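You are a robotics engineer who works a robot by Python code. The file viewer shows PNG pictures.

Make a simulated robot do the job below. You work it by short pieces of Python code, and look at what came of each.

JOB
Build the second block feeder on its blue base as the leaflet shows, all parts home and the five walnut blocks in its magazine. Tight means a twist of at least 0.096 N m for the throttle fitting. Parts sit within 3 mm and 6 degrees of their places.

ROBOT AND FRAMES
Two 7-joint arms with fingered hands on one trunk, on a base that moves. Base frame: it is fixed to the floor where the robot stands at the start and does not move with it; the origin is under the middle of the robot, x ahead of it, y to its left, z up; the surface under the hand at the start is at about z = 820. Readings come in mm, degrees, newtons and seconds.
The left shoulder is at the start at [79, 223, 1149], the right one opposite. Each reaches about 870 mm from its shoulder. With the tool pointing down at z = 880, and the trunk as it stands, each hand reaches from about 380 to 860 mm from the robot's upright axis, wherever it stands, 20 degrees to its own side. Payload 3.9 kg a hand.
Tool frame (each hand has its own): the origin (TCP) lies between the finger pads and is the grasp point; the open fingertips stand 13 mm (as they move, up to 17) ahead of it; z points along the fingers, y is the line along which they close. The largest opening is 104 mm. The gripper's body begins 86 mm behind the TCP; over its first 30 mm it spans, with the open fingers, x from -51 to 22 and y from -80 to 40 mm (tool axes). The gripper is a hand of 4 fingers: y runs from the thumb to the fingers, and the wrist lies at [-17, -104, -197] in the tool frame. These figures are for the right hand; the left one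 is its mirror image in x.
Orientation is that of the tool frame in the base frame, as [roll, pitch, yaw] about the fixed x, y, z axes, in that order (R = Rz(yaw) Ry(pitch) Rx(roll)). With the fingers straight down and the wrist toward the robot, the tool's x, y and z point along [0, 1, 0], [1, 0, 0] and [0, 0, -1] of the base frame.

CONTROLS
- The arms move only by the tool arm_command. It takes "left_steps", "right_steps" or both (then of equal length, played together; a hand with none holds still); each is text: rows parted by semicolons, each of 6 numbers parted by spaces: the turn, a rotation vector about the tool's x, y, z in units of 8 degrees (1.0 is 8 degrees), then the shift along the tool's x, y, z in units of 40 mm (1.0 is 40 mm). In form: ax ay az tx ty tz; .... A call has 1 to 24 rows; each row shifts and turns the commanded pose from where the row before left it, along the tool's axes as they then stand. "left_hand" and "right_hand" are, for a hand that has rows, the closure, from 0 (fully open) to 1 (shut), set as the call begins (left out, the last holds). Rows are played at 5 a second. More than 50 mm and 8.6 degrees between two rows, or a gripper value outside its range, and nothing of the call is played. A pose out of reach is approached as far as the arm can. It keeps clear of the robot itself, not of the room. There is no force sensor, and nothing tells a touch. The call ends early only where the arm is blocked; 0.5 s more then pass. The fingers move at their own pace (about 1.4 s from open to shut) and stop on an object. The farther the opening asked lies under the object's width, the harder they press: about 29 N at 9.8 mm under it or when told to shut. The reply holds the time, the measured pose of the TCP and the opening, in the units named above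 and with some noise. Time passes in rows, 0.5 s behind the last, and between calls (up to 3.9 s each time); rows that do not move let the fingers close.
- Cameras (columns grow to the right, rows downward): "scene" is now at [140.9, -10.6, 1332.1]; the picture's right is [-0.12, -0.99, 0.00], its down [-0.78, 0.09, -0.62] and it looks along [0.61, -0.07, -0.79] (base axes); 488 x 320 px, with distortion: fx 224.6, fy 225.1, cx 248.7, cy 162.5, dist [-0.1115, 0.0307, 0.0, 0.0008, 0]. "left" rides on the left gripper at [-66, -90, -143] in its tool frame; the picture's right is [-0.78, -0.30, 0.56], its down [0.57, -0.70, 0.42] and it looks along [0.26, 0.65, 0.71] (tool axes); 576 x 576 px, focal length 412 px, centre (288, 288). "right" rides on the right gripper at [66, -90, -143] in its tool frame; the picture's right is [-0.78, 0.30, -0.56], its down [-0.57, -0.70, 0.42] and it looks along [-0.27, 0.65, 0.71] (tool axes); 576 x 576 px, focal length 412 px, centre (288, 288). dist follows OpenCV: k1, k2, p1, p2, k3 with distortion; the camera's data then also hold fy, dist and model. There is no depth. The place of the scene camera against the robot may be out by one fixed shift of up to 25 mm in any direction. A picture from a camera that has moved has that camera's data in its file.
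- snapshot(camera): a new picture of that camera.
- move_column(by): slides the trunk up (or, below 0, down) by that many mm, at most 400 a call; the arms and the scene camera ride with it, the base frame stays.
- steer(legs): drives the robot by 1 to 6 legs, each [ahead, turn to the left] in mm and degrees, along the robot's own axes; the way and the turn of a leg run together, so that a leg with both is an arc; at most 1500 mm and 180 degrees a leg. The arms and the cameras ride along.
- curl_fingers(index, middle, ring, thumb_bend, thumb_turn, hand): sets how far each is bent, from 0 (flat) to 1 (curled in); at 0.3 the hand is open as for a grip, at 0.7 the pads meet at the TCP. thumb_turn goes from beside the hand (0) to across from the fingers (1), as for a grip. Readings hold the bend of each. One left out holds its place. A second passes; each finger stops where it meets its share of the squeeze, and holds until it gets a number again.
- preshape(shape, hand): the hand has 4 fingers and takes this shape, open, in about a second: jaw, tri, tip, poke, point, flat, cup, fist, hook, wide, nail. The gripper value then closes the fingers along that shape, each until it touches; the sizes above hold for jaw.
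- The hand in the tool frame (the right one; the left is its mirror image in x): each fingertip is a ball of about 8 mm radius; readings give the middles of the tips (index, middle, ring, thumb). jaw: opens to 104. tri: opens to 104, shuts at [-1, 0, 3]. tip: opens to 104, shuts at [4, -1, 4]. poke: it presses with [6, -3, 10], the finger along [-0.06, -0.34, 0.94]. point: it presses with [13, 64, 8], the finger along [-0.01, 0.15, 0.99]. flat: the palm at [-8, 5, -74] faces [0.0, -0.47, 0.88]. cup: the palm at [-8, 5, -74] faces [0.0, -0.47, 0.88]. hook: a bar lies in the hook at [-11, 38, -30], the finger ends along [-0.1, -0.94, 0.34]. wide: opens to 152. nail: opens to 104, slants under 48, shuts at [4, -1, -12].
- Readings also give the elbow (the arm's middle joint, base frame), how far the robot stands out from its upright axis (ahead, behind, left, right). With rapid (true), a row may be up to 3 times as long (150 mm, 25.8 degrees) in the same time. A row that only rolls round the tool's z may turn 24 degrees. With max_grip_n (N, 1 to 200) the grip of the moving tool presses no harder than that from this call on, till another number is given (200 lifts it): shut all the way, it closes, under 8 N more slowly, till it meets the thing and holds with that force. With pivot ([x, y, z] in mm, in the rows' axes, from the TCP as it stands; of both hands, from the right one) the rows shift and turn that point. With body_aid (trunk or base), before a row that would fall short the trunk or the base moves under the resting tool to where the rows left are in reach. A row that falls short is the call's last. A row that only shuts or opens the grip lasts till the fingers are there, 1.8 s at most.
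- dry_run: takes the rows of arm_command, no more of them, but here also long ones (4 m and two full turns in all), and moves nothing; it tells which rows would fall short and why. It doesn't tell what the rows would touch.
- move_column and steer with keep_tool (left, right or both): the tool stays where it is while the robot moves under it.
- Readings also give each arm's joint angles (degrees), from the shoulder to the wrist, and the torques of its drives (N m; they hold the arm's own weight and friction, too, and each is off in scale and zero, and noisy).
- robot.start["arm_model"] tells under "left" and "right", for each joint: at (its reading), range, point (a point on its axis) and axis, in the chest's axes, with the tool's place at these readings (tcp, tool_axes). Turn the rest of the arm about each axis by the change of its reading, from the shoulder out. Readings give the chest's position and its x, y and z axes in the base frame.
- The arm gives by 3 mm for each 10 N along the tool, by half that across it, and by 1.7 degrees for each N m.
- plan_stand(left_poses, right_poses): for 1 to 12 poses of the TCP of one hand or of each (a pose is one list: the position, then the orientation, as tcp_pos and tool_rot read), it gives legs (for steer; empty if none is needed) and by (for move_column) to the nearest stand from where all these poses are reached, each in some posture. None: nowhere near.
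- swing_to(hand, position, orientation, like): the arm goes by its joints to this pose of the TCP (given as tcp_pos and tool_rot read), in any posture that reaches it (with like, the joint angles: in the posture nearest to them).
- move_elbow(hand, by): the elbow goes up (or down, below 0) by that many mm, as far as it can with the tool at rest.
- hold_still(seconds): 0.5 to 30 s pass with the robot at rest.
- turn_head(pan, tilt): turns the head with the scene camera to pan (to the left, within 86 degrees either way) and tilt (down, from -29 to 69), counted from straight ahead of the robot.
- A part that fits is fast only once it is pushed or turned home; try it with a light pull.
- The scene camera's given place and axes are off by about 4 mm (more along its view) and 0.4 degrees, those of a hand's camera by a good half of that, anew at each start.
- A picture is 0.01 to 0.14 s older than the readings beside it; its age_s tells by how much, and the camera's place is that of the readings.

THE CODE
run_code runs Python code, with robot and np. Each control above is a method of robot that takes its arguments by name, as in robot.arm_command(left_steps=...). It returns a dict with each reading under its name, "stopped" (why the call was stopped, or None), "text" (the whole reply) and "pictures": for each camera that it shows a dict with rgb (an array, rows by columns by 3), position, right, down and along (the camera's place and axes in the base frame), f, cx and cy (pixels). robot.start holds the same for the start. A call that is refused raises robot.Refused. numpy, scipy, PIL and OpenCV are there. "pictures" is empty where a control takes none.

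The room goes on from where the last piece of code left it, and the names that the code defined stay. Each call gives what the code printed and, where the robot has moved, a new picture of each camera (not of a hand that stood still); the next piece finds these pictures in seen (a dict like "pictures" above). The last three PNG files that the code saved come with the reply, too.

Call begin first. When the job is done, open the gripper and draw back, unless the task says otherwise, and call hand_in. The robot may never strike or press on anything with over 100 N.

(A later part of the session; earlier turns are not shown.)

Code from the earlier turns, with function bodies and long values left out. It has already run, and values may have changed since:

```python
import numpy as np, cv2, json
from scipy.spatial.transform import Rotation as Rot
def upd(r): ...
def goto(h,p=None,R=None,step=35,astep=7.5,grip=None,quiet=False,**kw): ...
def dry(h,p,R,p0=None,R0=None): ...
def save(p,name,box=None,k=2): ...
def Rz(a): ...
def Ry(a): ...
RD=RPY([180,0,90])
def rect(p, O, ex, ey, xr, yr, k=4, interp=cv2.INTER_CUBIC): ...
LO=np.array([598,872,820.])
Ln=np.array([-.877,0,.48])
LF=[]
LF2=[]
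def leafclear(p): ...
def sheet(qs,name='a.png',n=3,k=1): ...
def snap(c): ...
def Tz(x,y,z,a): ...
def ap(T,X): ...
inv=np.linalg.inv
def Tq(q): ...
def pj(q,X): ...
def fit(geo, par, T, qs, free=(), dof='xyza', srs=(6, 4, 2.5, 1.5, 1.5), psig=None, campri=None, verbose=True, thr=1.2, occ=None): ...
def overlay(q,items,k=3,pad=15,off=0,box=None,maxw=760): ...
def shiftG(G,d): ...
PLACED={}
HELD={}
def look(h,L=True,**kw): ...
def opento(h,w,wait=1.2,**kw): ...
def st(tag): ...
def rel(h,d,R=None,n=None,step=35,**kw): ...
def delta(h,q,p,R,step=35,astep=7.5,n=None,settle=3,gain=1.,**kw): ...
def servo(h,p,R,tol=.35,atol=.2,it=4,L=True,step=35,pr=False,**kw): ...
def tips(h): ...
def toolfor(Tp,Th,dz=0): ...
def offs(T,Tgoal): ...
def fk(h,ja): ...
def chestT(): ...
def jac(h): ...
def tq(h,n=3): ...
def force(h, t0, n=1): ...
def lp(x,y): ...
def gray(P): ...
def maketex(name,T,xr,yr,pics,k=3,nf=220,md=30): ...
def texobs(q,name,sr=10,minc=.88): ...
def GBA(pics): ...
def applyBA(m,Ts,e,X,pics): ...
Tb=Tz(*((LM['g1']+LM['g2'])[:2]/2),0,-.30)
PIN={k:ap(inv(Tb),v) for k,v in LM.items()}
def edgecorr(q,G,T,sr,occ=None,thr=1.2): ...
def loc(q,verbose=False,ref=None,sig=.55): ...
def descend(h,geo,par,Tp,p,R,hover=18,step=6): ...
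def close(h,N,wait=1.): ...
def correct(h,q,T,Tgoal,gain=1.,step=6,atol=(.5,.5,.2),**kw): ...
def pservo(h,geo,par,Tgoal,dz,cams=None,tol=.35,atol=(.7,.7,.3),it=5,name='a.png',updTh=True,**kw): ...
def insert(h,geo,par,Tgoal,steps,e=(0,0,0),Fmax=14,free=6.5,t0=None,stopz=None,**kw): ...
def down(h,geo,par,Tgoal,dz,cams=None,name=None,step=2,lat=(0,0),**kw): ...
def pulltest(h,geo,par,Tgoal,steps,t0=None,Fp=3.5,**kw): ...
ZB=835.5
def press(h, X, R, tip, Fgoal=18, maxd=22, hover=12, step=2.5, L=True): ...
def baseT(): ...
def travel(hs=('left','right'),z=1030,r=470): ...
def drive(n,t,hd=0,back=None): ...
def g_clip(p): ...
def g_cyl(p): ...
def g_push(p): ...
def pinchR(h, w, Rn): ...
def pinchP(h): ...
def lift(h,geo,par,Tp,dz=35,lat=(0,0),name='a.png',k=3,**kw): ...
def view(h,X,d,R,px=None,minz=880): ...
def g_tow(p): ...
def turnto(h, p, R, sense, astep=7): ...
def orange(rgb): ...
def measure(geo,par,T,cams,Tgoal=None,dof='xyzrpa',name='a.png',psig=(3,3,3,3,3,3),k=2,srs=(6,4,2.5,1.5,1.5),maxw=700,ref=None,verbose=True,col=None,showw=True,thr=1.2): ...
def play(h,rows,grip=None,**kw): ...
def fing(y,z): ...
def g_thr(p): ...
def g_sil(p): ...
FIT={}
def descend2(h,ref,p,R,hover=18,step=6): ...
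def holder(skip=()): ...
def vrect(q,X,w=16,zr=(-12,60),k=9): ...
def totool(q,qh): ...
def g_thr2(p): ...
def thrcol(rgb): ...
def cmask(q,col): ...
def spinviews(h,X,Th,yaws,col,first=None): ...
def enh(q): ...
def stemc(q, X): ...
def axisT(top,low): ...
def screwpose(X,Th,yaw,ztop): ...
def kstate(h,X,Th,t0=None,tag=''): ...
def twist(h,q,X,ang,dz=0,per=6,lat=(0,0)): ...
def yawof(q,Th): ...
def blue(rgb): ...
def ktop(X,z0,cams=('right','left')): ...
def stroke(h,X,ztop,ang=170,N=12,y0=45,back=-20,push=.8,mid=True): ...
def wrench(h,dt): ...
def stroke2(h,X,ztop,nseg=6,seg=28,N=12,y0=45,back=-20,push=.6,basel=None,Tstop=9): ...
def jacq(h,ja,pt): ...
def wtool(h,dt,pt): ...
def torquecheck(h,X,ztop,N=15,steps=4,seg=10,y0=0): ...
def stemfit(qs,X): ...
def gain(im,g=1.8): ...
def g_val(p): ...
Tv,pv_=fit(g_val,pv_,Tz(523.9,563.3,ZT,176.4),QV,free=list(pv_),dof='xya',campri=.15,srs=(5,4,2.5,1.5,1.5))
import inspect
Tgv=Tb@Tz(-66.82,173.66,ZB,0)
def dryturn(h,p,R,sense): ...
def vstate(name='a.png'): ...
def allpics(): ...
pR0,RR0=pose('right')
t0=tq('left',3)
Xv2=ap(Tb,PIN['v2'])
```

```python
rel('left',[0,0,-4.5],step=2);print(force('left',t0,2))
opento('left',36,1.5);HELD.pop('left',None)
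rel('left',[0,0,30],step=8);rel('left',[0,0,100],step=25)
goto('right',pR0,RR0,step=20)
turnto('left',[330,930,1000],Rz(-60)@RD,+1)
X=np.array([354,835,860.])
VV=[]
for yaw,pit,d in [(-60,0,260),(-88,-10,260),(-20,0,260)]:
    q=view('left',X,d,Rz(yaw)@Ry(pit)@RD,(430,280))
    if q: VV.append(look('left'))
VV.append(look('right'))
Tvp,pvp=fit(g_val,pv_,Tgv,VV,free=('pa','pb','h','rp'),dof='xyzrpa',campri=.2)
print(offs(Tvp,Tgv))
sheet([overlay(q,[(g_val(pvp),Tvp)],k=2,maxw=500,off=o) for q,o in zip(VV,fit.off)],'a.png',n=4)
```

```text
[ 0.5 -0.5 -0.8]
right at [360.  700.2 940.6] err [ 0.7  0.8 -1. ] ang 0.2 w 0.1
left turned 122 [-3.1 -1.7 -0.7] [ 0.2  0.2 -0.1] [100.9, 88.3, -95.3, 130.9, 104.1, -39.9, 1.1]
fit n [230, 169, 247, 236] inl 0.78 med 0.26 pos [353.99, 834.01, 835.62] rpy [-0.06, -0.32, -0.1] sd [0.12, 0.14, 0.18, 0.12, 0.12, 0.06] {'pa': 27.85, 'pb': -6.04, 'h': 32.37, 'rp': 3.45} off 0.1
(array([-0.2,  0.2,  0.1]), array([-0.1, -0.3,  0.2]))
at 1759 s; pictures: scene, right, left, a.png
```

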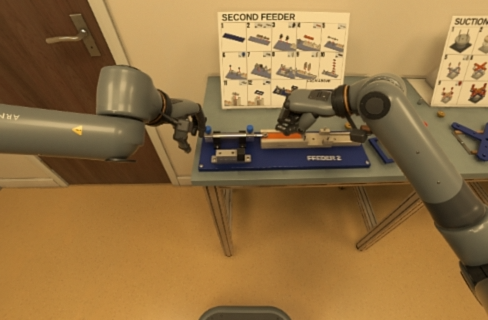

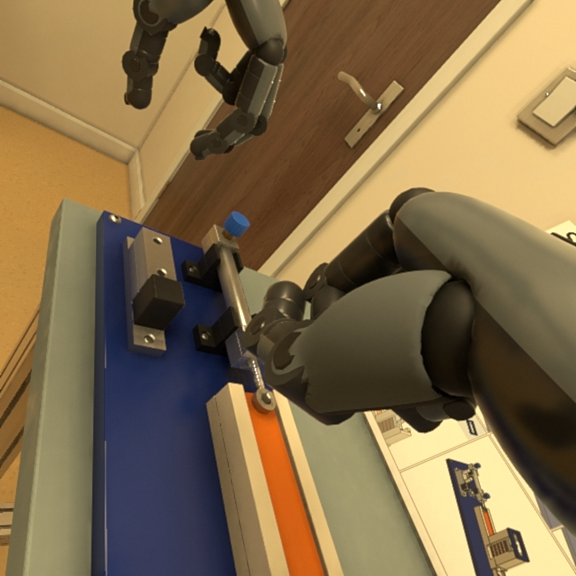

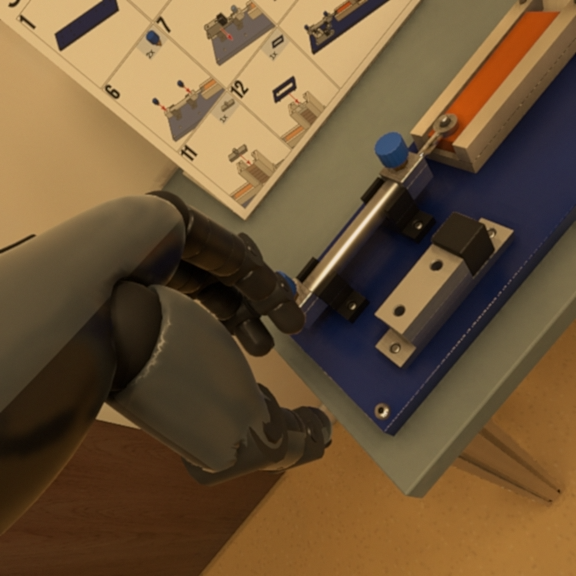

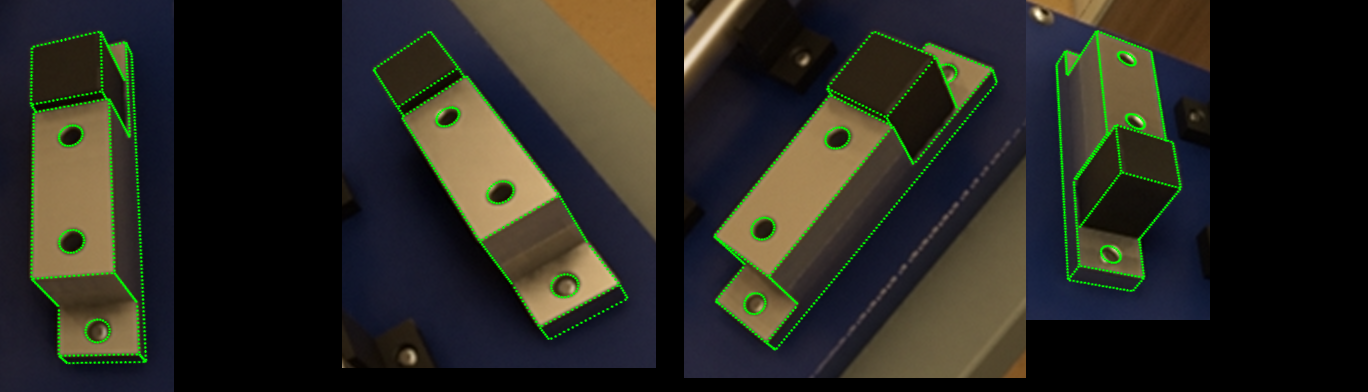

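```python
pvp2=dict(pv_);pvp2.update(h=32.1,pa=27.95,pb=-6.0)
PLACED['valve']=shiftG(g_val(pvp2),[-66.95,173.8,ZB])
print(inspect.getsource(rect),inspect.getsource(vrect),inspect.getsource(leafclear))
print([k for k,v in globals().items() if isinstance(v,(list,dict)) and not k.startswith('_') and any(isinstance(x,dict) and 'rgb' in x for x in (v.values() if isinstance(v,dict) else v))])
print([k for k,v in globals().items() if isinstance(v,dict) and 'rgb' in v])
print({k:(np.round(v[0][:3,3],1).tolist() if isinstance(v,tuple) else v) for k,v in FIT.items()})
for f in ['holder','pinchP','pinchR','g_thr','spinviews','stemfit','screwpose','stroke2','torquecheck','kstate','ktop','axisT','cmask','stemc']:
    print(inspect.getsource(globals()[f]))
```

```text
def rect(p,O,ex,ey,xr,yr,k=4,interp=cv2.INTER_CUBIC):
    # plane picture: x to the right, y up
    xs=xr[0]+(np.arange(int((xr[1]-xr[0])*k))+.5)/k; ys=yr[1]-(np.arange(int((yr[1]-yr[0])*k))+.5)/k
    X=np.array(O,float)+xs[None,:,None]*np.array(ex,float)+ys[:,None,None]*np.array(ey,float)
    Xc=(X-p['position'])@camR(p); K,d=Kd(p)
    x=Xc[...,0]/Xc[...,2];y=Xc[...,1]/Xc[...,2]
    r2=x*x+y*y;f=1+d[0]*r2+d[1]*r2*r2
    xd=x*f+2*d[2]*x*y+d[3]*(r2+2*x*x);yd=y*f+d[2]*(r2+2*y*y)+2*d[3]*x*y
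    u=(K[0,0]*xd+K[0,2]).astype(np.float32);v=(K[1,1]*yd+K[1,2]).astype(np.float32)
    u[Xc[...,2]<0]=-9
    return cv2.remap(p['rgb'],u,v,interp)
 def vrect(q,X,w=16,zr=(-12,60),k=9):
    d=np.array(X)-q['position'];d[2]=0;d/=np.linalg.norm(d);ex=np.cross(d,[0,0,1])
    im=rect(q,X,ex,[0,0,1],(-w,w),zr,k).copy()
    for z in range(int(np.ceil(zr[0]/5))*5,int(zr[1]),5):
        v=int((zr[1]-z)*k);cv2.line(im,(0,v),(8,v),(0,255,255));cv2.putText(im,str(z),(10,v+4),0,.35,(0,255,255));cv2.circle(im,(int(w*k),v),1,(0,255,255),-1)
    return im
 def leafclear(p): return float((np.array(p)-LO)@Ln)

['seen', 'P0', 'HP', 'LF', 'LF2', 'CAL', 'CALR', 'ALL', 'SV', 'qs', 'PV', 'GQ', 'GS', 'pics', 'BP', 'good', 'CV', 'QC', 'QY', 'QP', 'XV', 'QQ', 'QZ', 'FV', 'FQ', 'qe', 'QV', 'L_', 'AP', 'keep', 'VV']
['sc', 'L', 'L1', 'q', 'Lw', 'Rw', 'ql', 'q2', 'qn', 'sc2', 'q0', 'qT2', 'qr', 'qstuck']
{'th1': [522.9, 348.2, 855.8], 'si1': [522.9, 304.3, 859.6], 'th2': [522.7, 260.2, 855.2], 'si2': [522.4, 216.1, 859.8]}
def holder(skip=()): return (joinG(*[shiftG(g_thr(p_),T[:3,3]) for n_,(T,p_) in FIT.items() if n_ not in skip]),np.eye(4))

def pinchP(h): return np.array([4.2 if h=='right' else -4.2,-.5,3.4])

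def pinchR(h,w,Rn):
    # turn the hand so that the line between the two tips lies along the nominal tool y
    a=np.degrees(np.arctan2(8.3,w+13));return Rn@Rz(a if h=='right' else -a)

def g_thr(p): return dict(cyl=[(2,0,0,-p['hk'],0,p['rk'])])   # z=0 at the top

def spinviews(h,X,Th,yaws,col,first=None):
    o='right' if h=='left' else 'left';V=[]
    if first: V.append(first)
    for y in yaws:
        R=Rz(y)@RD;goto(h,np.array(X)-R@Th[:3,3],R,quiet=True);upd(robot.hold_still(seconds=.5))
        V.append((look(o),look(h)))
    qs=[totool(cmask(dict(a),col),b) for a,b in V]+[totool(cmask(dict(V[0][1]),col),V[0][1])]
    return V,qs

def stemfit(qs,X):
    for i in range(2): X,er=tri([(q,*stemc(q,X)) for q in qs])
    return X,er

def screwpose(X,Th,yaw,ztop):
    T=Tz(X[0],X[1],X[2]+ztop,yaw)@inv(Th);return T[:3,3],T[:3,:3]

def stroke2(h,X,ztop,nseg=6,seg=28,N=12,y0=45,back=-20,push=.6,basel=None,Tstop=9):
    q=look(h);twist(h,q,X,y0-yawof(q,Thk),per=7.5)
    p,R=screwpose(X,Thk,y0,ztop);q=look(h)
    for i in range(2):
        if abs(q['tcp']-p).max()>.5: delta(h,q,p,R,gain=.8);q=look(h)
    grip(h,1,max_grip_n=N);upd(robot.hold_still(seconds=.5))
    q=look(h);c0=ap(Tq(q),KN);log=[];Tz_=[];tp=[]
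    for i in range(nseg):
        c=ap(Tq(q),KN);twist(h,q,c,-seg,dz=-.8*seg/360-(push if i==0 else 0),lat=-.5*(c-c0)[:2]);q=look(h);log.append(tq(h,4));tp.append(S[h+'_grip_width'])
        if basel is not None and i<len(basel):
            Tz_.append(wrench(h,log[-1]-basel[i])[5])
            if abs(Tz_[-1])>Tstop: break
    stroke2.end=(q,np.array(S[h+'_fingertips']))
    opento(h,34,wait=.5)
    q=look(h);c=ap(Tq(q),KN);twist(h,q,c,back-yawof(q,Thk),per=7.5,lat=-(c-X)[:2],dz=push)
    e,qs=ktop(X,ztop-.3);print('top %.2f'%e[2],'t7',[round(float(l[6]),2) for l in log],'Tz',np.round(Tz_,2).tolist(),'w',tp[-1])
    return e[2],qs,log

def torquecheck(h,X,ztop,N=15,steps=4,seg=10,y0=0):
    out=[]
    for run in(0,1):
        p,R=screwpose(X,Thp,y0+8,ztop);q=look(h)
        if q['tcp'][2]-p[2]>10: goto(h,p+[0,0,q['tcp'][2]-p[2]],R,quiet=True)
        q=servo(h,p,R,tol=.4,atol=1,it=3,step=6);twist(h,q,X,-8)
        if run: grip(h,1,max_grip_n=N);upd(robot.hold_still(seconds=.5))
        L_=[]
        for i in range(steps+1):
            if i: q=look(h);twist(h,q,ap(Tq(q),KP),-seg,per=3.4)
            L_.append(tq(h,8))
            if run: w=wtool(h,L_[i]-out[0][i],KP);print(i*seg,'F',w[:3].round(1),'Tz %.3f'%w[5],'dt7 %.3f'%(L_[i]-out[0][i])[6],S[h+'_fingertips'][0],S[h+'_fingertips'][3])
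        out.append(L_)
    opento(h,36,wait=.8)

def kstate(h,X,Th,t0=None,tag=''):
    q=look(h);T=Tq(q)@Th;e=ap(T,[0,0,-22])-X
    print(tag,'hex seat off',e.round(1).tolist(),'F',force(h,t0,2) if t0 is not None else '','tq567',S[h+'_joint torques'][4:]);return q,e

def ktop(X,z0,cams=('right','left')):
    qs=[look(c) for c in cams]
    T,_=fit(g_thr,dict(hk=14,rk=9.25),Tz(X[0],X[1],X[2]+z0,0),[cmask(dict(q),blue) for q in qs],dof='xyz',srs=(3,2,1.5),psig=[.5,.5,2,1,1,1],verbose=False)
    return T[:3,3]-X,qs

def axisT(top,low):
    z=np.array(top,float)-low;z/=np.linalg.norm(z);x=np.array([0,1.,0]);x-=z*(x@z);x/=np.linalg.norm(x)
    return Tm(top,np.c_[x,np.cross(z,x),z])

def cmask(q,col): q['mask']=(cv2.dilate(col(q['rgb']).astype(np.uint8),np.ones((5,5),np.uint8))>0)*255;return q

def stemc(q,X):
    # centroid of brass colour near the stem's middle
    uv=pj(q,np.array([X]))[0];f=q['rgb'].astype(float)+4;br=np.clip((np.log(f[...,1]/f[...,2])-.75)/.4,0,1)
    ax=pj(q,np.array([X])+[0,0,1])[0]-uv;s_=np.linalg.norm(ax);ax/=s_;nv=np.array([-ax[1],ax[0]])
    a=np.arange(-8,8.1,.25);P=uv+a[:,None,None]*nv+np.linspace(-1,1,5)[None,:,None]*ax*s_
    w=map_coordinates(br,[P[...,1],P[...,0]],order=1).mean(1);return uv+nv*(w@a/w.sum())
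at 1759 s; pictures: none, as the robot has not moved
```

```python
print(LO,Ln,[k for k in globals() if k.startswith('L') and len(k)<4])
Lu=np.array([745-598,0,1085-820.]);Lu/=np.linalg.norm(Lu)
ex=np.cross(Lu,Ln);ex*=-np.sign(ex[1]);ey=np.cross(Ln,ex);ey*=np.sign(ey[2]);print(ex,ey)
def bestrect(x0,x1,y0,y1,k=6):
    Xs=np.array([LO+x*ex+y*ey for x in (x0,x1) for y in (y0,y1)]);best=[]
    for nm in ['LF','LF2']:
        L_=globals()[nm];L_=list(L_.values()) if isinstance(L_,dict) else L_
        for i,q in enumerate(L_):
            if not(isinstance(q,dict) and 'rgb' in q and q['rgb'].shape[0]==576): continue
            uv=pj(q,Xs)
            if (uv>0).all() and (uv<576).all():
                best.append((abs(np.cross(uv[1]-uv[0],uv[2]-uv[0])),nm,i,q))
    best.sort(key=lambda x:-x[0]);return best
for nm in ['LF','LF2']:
    L_=globals()[nm];L_=list(L_.values()) if isinstance(L_,dict) else L_
    print(nm,len(L_))
    sheet([rect(q,LO,ex,ey,(-260,260),(-160,330),1) for q in L_ if isinstance(q,dict)][:12],'a.png' if nm=='LF' else 'b.png',n=4)
```

```text
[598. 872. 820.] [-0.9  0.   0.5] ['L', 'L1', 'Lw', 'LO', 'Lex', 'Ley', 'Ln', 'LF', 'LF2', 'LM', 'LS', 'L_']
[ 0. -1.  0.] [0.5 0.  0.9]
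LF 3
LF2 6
at 1759 s; pictures: none, as the robot has not moved
```

```python
print([type(x) for x in LF],[type(x) for x in LF2], [ (x['rgb'].shape if isinstance(x,dict) else [type(y) for y in x]) for x in LF+LF2])
ims=[rect(q,LO,ex,ey,(-10,430),(-10,310),1.2) for q in LF+LF2 if isinstance(q,dict)]
sheet(ims,'a.png',n=3)
```

```text
[<class 'dict'>, <class 'dict'>, <class 'dict'>] [<class 'dict'>, <class 'dict'>, <class 'dict'>, <class 'dict'>, <class 'dict'>, <class 'dict'>] [(576, 576, 3), (576, 576, 3), (576, 576, 3), (576, 576, 3), (576, 576, 3), (576, 576, 3), (576, 576, 3), (576, 576, 3), (576, 576, 3)]
at 1759 s; pictures: a.png
```

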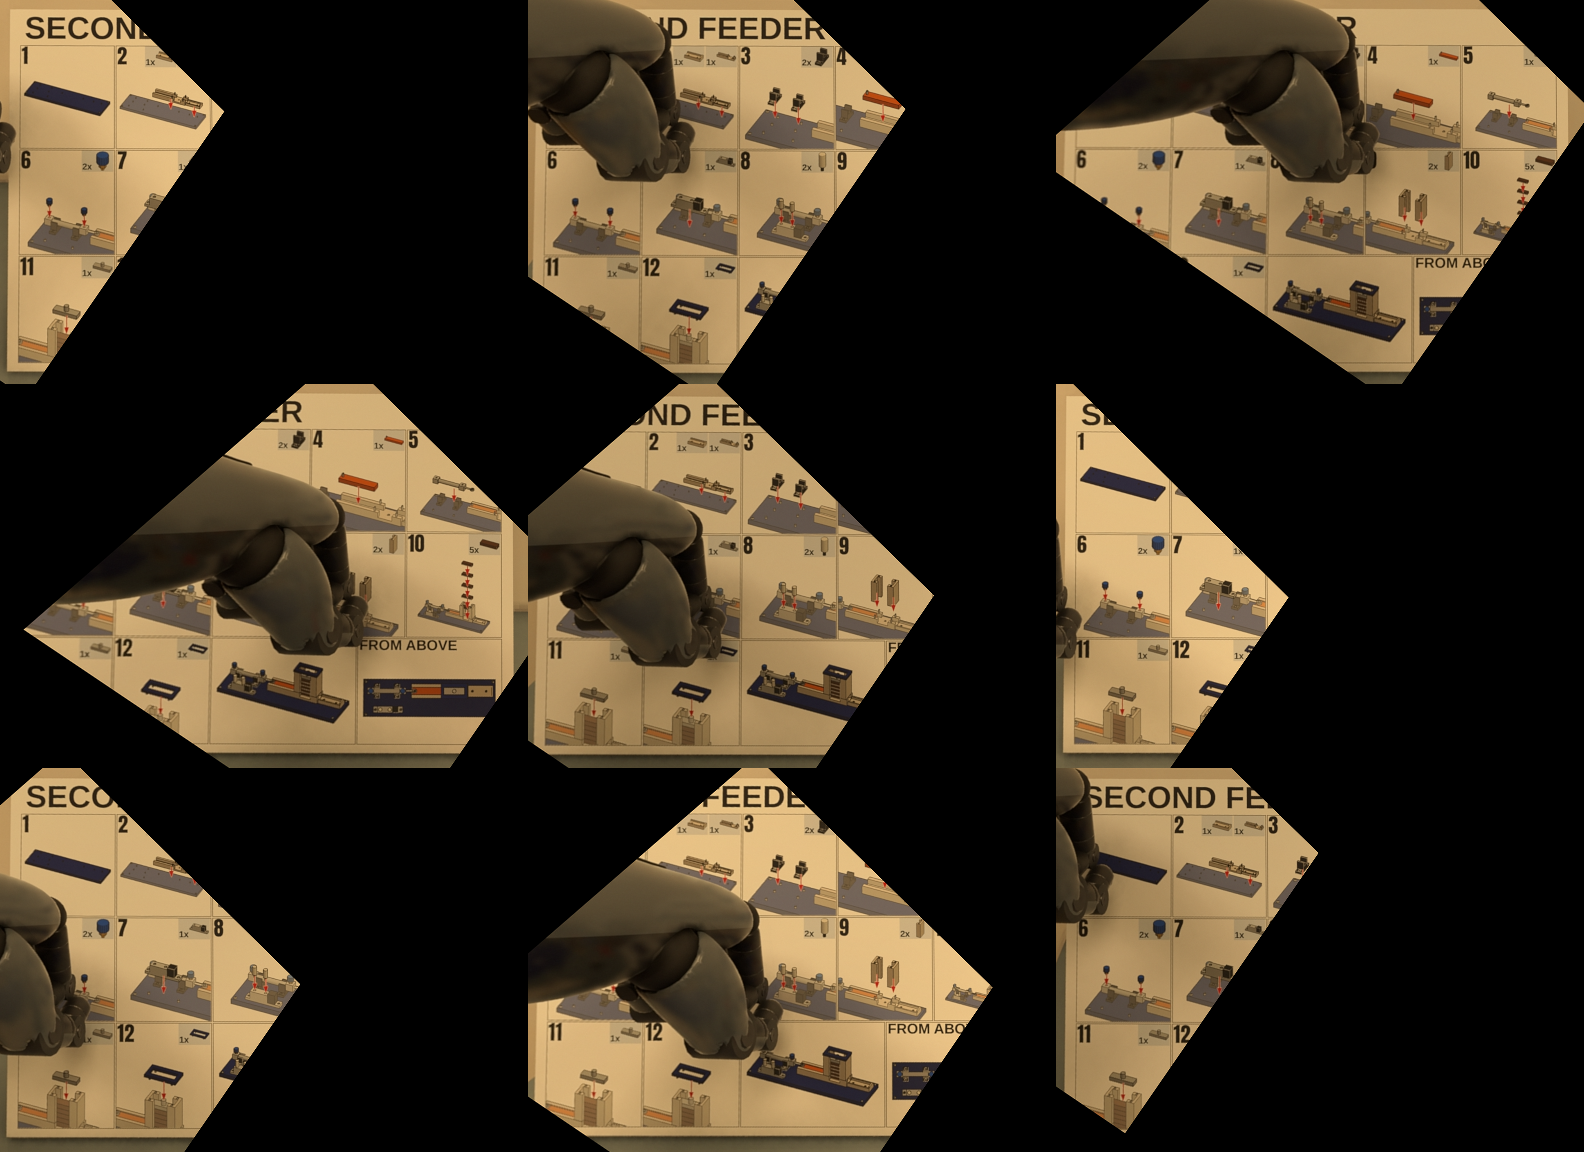

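```python
LL=LF+LF2
def cell(i,c,r,w=1,k=6):
    x0=5+80*c;y0=8+88*(2-r);return rect(LL[i],LO,ex,ey,(x0-2,x0+80*w+2),(y0,y0+88),k)
sheet([cell(6,1,1),cell(4,2,1),cell(7,3,1),cell(3,4,1),cell(6,0,2),cell(4,1,2)],'a.png',n=3)
sheet([cell(7,2,2,1.5,7),cell(3,3.5,2,1.5,7)],'b.png',n=2)
```

```text
at 1759 s; pictures: a.png, b.png
```

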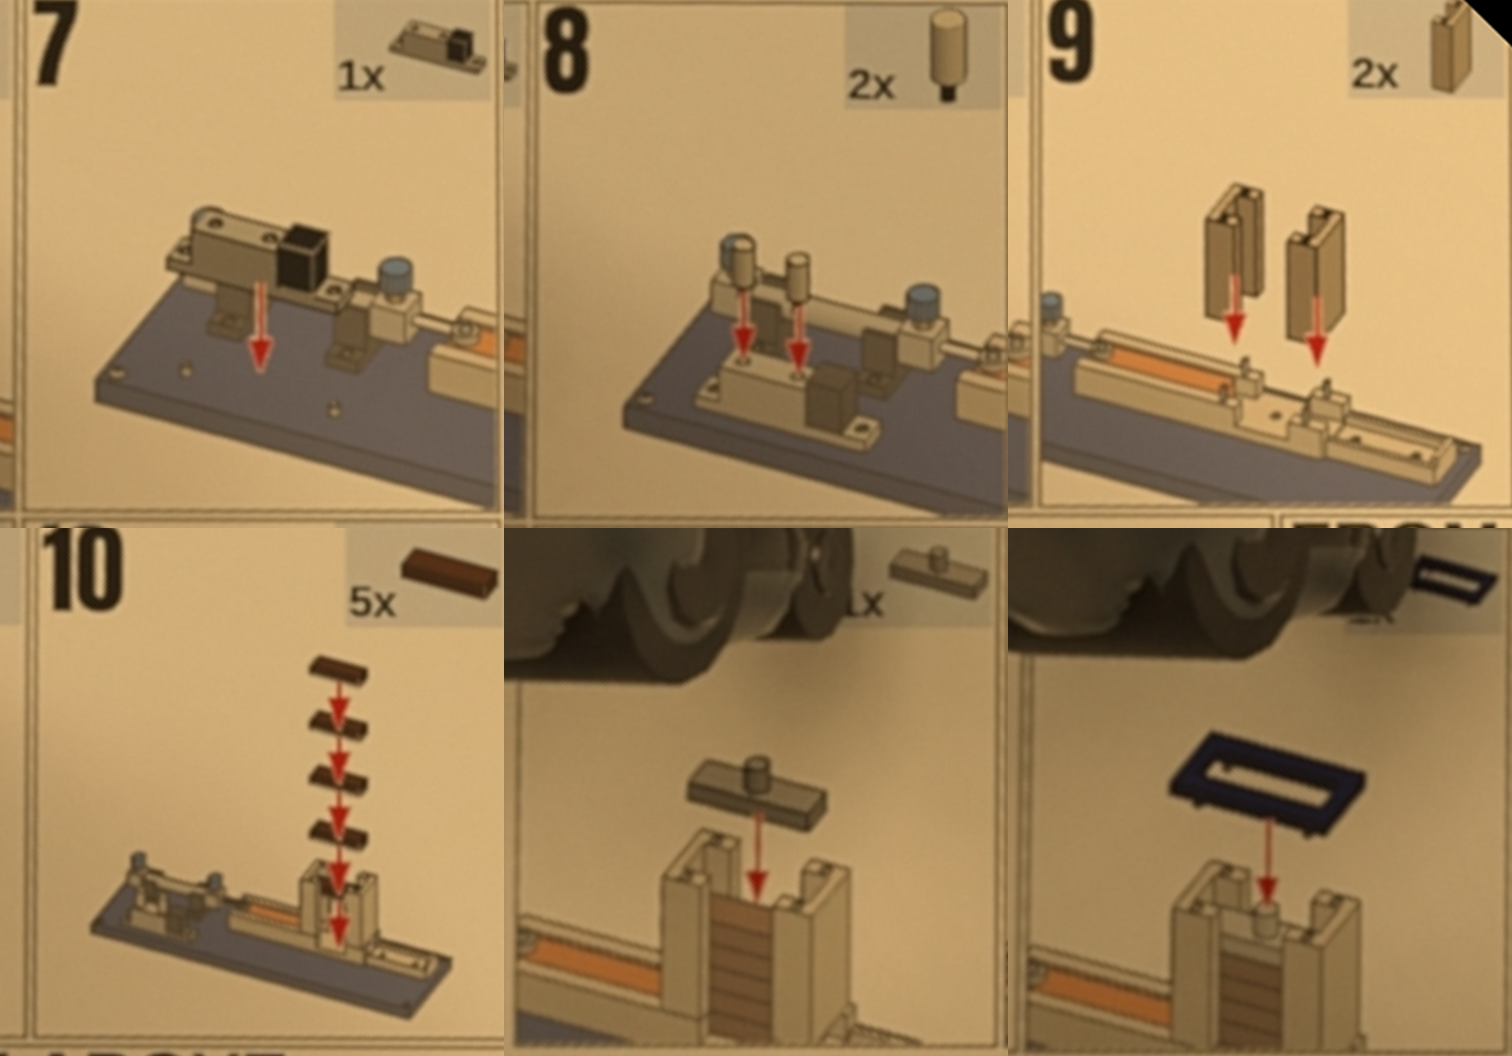

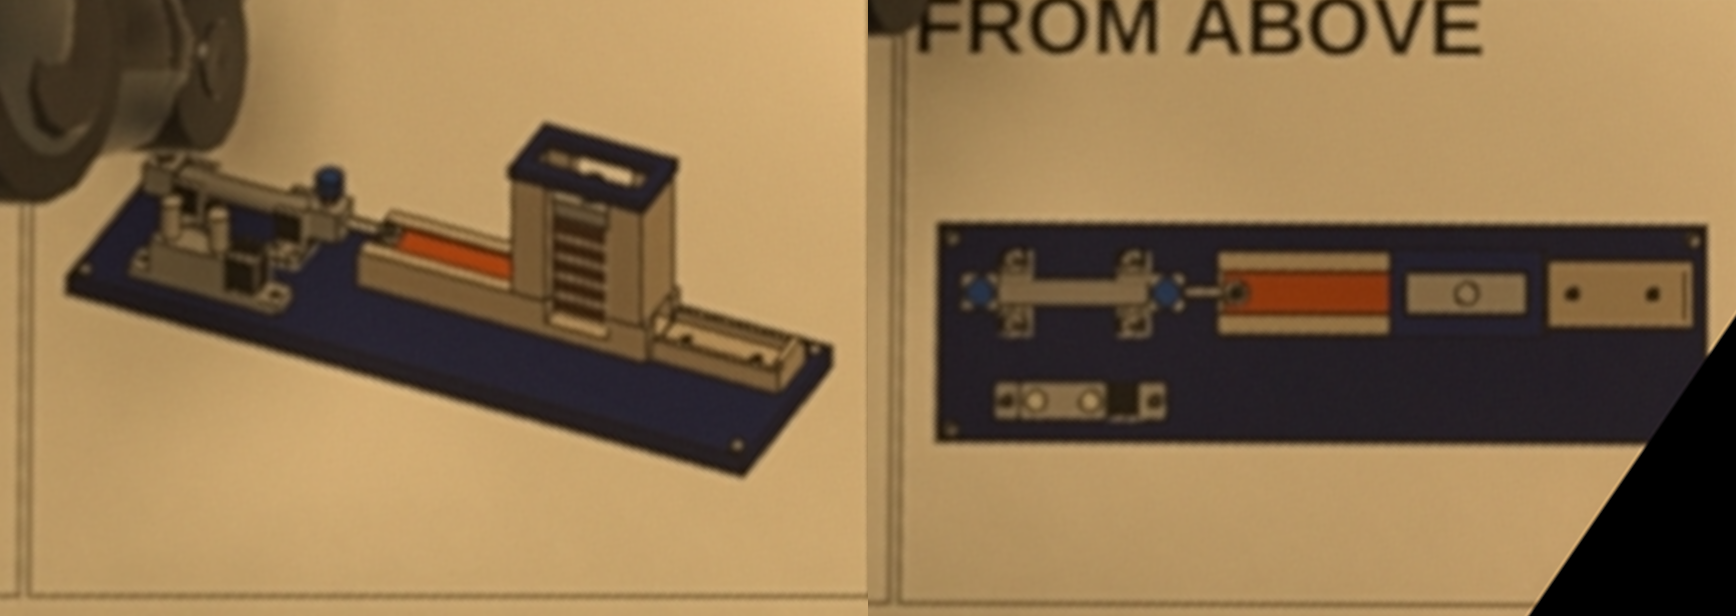

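```python
travel(z=1030)
drive(-110,560)
upd(robot.preshape(shape='fist',hand='left'))
SVW=[]
for yaw,pit,d in [(0,0,280),(-35,0,280),(20,-25,280)]:
    q=view('right',[522,260,850],d,Rz(yaw)@Ry(pit)@RD,(150,290),minz=900)
    if q: SVW.append(q)
print(FIT['si1'][1],FIT['si2'][1])
for n_ in ['th1','th2']: FIT.pop(n_,None)
ims=[]
for q in SVW: ims.append(overlay(q,[holder()],k=3,maxw=600))
sheet(ims,'a.png',n=3)
```

```text
base [-108.9  558.5   -0.4] [532.0, 237.0, 500.0, 522.0]
{'hk': np.float64(24.753378968892818), 'rk': np.float64(6.489105000626586)} {'hk': np.float64(24.822526677320525), 'rk': np.float64(6.444476817555327)}
at 1781 s; pictures: scene, right, left, a.png
```

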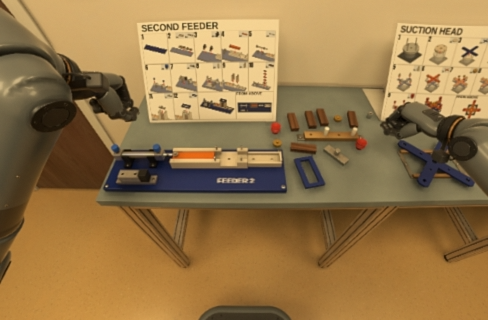

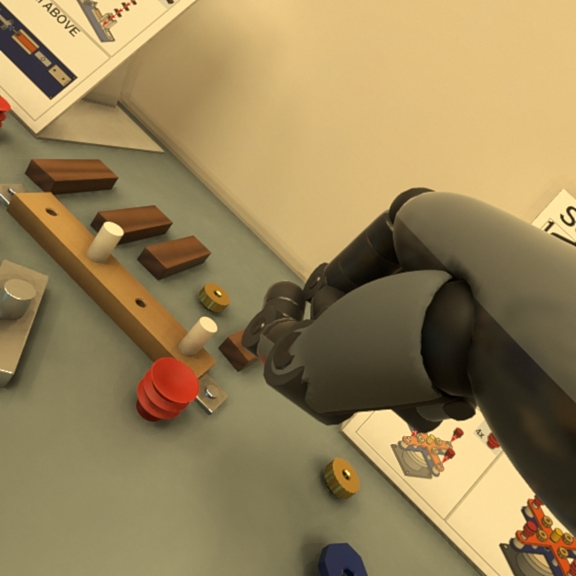

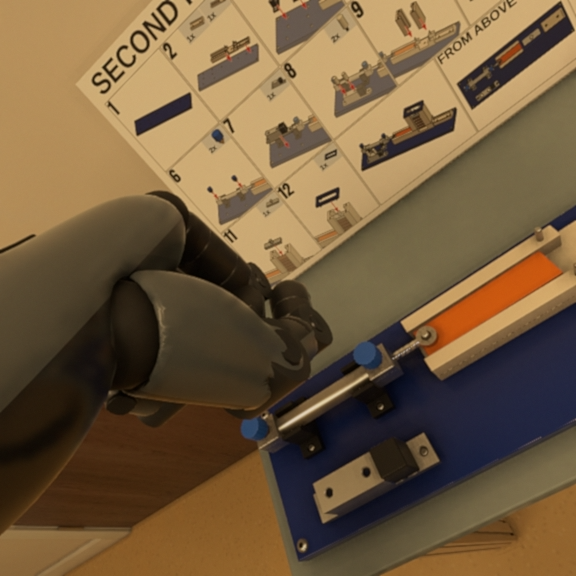

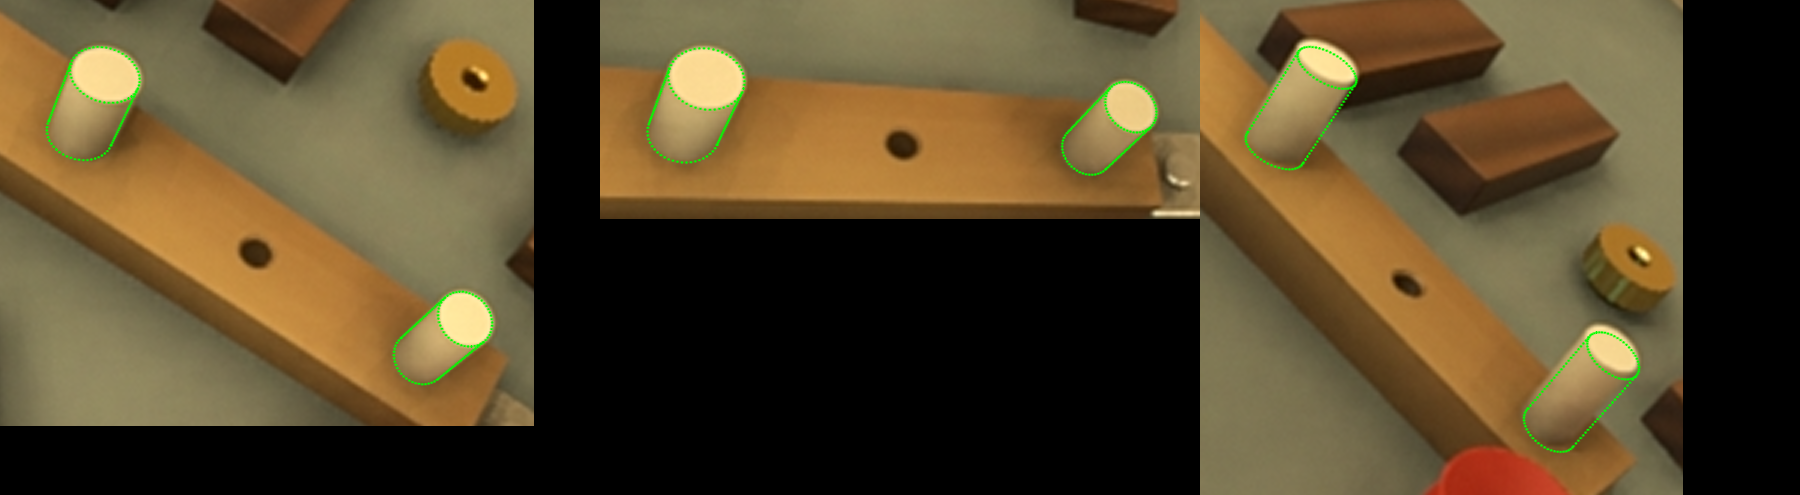

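```python
ps=dict(hk=24.8,rk=6.47,ls=6.,rs=2.8)
def g_sil(p): return dict(cyl=[(2,0,0,-p['hk'],0,p['rk']),(2,0,0,-p['hk']-p['ls'],-p['hk']+.5,p['rs'])])
R=Rz(-20)@RD;top=FIT['si1'][0][:3,3];TRS=np.array([-1.3,-1.5,3.5])
p=top+[0,0,-8]-R@TRS
goto('right',p+[0,0,90],R,quiet=True)
upd(robot.preshape(shape='tri',hand='right'));opento('right',30,1.5);tips('right')
goto('right',p+[0,0,35],R,quiet=True)
q=look('right',ref=holder(),sig=.6);print(q['d'])
save(overlay(q,[holder()],k=2,box=(0,100,450,550)),'a.png',k=1)
```

```text
right w 29.5 [[8.8, 21.6, 3.9], [-10.7, 22.9, 4.0], [-30.3, -6.8, -53.8], [0.0, -23.5, 2.8]] [0.59, 0.59, 0.95, 0.58, 1.0]
[-0.3 -0.4  0.1]
at 1789 s; pictures: scene, right, a.png
```

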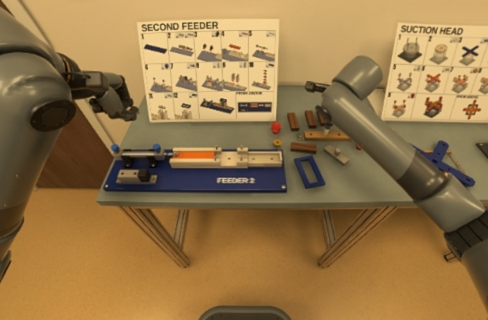

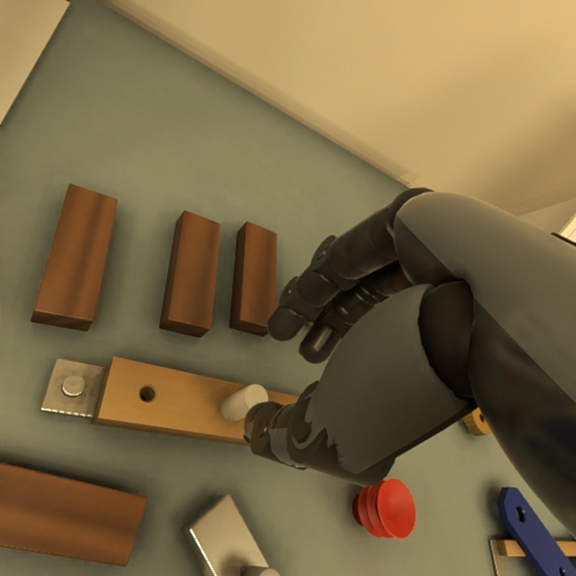

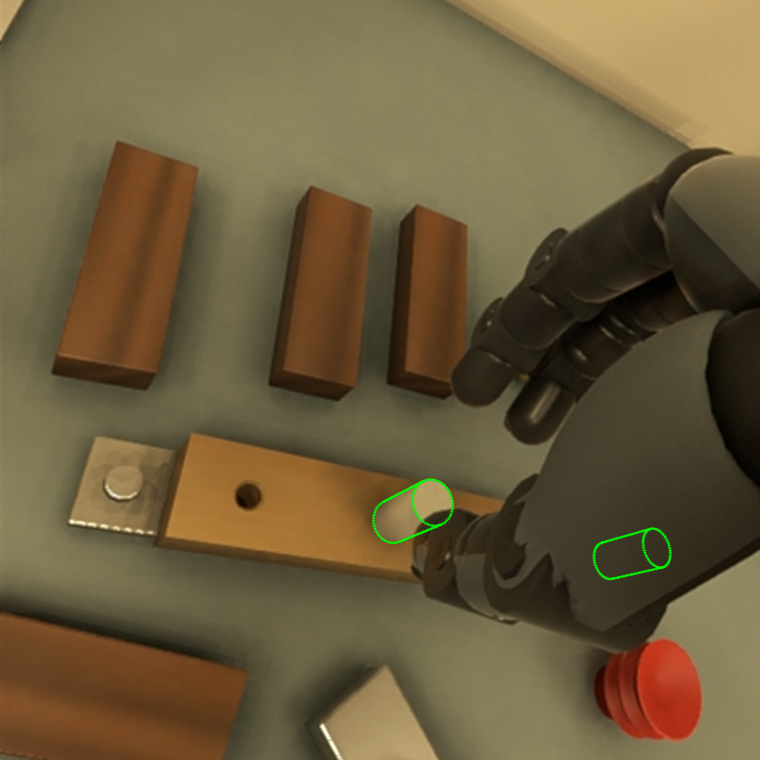

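```python
q=descend2('right',holder(),p,R)
close('right',15)
t0=tq('right',2);q=look('right',ref=holder(),sig=.6);qg=q
Ths=inv(Tq(q))@Tz(*top,0);print(Ths[:3,3])
for dz in (3,3,4):
    rel('right',[0,0,dz],step=2);print(force('right',t0,2))
rel('right',[0,0,25],step=8);tips('right')
q=look('right',L=False);save(overlay(q,[(g_sil(ps),Tq(q)@Ths)],k=5,maxw=700),'a.png',k=1)
```

```text
servo end 1 [524.5, 304.8, 873.2] [-0.27, -0.16, 0.18] [0.01, 0.01, -0.08]
 at [-1.7  0.  -0.5] F [-0.4 -0.2  0.3]
right w 2.3 [[7.5, 8.0, 4.6], [-11.4, 6.9, 3.2], [-30.1, -6.7, -63.3], [-1.3, -11.9, 3.0]] [0.69, 0.7, 1.0, 0.68, 1.0]
[-1.  -0.3 -4.4]
[ 0.2 -0.4  0.4]
[0.  0.2 0.5]
[ 0.2  0.7 -0.2]
right w 2.2 [[6.9, 9.5, 3.8], [-10.1, 7.0, 4.5], [-29.8, -4.5, -63.7], [0.5, -11.9, 2.3]] [0.68, 0.7, 1.0, 0.67, 1.0]
at 1799 s; pictures: scene, right, a.png
```

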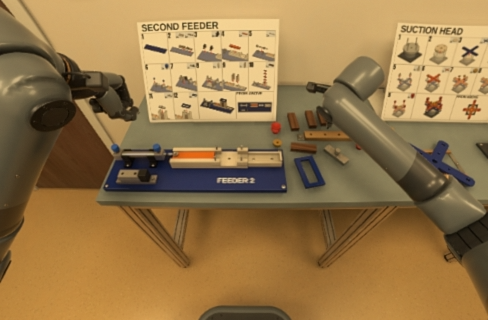

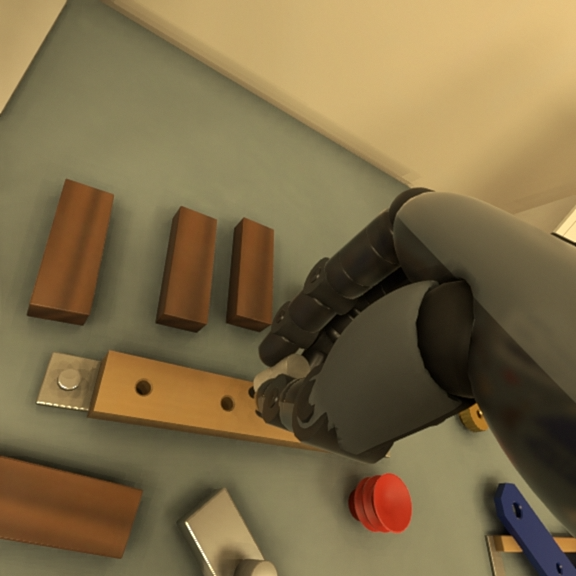

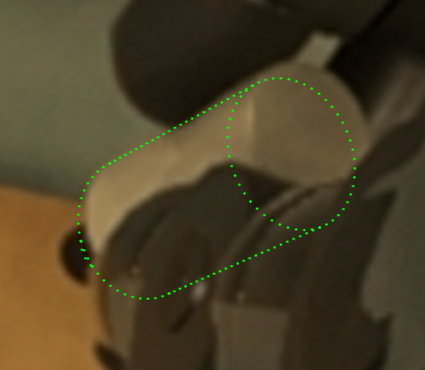

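```python
Tval=Tb@Tz(-66.95,173.8,ZB,0);PA=ap(Tval,[0,27.95,32.1]);PB=ap(Tval,[0,-6.,32.1]);print(PA,PB)
HELD['right']=(g_sil(ps),Ths)
rel('right',[0,0,110]);
Xo=(PA+PB)/2+[0,0,12]
ql=view('left',Xo,260,Rz(-60)@Ry(-30)@RD,(430,280),minz=870)
R=Rz(45)@RD;p=PA+[0,0,24.8+40]-R@Ths[:3,3]
print(dry('right',p,R)[:100])
goto('right',[400,640,1000],R,quiet=True);goto('right',p+[0,0,50],R,quiet=True);goto('right',p,R,step=12)
ql=look('left');qr=look('right')
T=Tq(qr)@Ths
sheet([overlay(q,[(g_sil(ps),T)],k=6,maxw=600) for q in (ql,qr)],'a.png',n=2)
```

```text
[354.2 861.9 867.6] [354.  828.  867.6]
every row is in reach
right fingertips at the last pose, as now bent (base frame): [[639.0, 690.0, 9
right at [353.7 862.3 929. ] err [-0.  -0.6  1. ] ang 0.3 w 2.5
at 1810 s; pictures: scene, right, left, a.png
```

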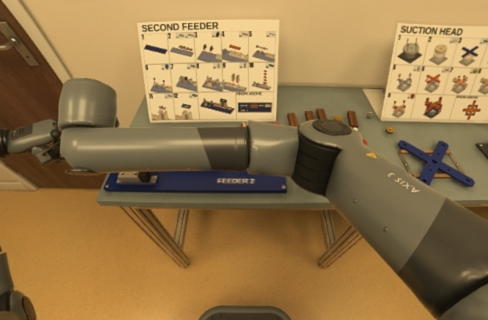

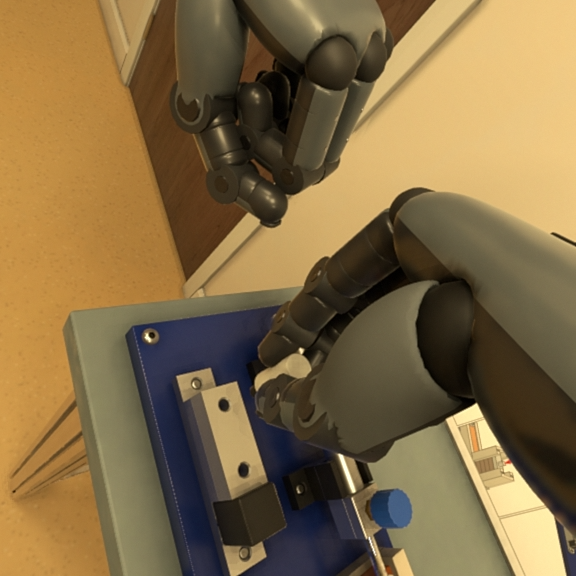

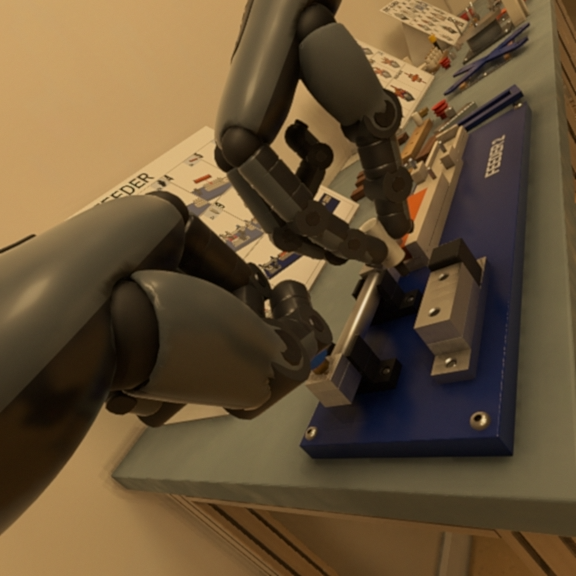

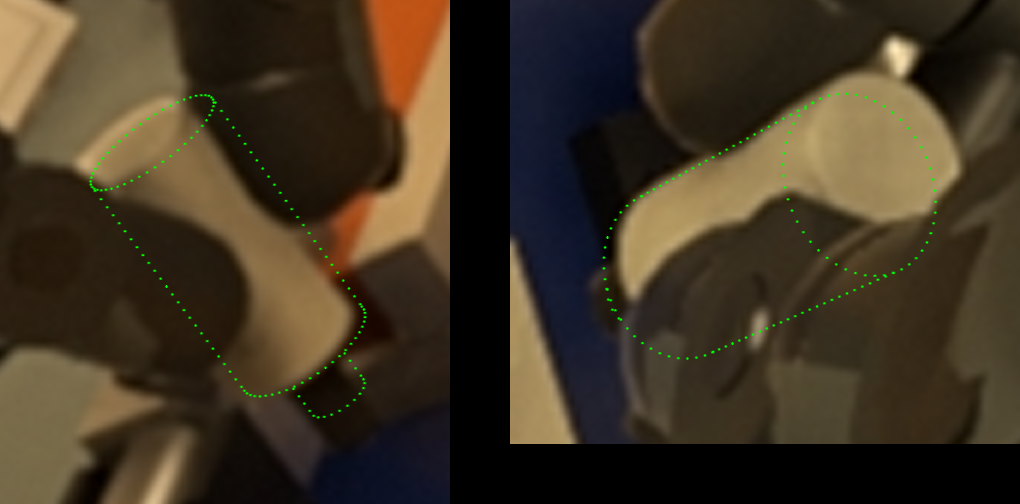

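```python
def white(rgb):
    f=rgb.astype(float)+2;return (f[...,0]>85)&(f[...,1]/f[...,0]>.68)&(f[...,2]/f[...,0]<.68)&(f[...,2]/f[...,0]>.33)
Xs=PA+[0,0,24.8+30]
V,qs=spinviews('right',Xs,Ths,[15,55,95,130],white)
Ths2,ps2=fit(g_thr,dict(hk=24.8,rk=6.47),Ths,qs,dof='xyzrp',psig=[2,2,2,6,6,6],srs=(6,4,2.5,1.5,1.5),campri=.15)
print(Ths2[:3,3],Ths2[:3,2])
sheet([overlay(q,[(g_sil(ps),Ths2)],k=5,maxw=400,off=o) for q,o in zip(qs,fit.off)],'a.png',n=5)
```

```text
!! right hand out of reach, approached as far as the arm can: row 5 (row 5: the arm would meet the robot's body; short by 0.0 mm and 5.0 degrees)
fit n [29, 26, 7, 18, 29] inl 0.72 med 0.24 pos [-1.83, 1.74, -4.41] rpy [-178.73, -2.09, 69.9] sd [0.19, 0.2, 0.12, 0.64, 0.5] {} off 0.1
[-1.8  1.7 -4.4] [-0.  0. -1.]
at 1818 s; pictures: scene, right, a.png
```

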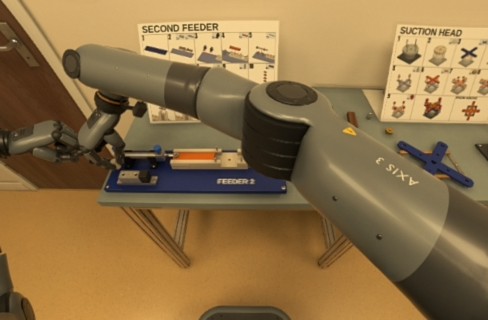

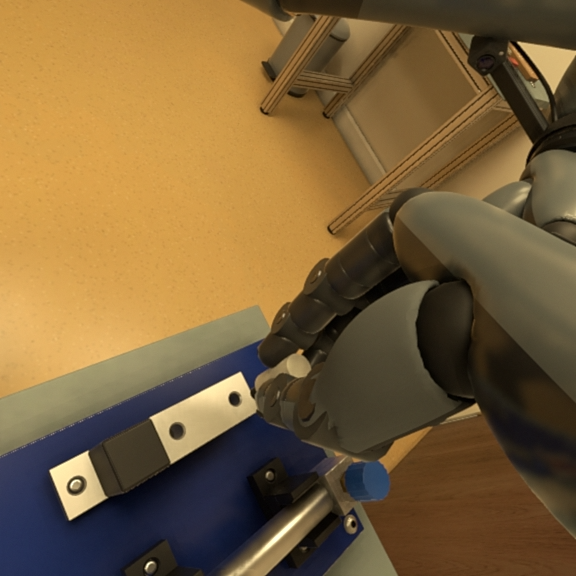

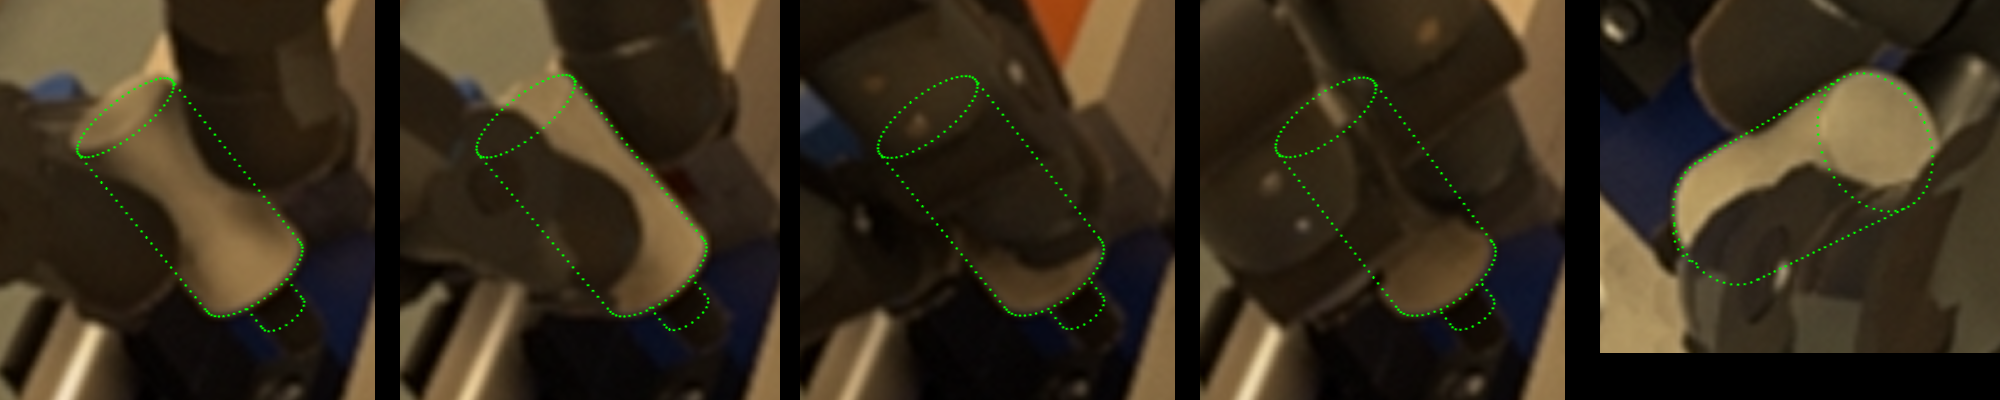

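```python
ps['ls']=10.
def silpose(X,Th,yaw,h):
    # tool pose with the silencer upright, its shoulder h above X, hand yaw about `yaw`
    R0=Rz(yaw)@RD;ax=R0@Th[:3,2];v=np.cross(ax,[0,0,1]);R=Rot.from_rotvec(v/np.linalg.norm(v)*np.arcsin(np.linalg.norm(v))).as_matrix()@R0
    return np.array(X)+[0,0,24.8+h]-R@Th[:3,3],R
Ths=Ths2;HELD['right']=(g_sil(ps),Ths)
p,R=silpose(PA,Ths,15,30);turnto('right',p,R,-1)
p,R=silpose(PA,Ths,15,14);q=servo('right',p,R,tol=.3,atol=.4,it=4,step=6)
def silstate(X,name='a.png',h='right',o='left',upd_=False):
    qo=look(o);qh=look(h);T0=Tq(qh)@HELD[h][1]
    T,_=fit(g_thr,dict(hk=24.8,rk=6.47),T0,[cmask(dict(qo),white),cmask(dict(qh),white)],dof='xyzrp',psig=[.5,.5,1.5,1,1,1],srs=(4,2.5,1.5,1.5),verbose=False)
    f=lambda T:((ap(T,[0,0,-34.8])-X)[:2].round(2).tolist(),'sh %.1f'%(ap(T,[0,0,-24.8])-X)[2],'tilt',np.degrees(T[:2,2]).round(1).tolist())
    print('kin',*f(T0),'| seen',*f(T),end=' ')
    if name:
        ims=[overlay(q,[(g_sil(ps),T),(dict(circ=[(0,0,0,3.45)]),Tz(*X,0))],k=6,maxw=600) for q in (qo,qh)]
        ims.append((255*(np.array(ims[0])/255.)**.55).astype(np.uint8));sheet(ims,name,n=3)
    return T,qh
T,qh=silstate(PA)
```

```text
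right turned -110 [-1.1  0.4 -0.5] [ 0.1 -0.1  0.3] [112.1, -2.2, -98.6, 82.7, 65.7, -63.9, 104.8]
 servo end 2 [352.3, 863.5, 902.1] [0.06, 0.27, 0.2] [0.12, -0.09, -0.04]
kin [0.11, 0.34] sh 14.2 tilt [-0.1, -0.1] | seen [0.01, -0.69] sh 15.4 tilt [0.6, 1.0]
at 1824 s; pictures: scene, right, a.png
```

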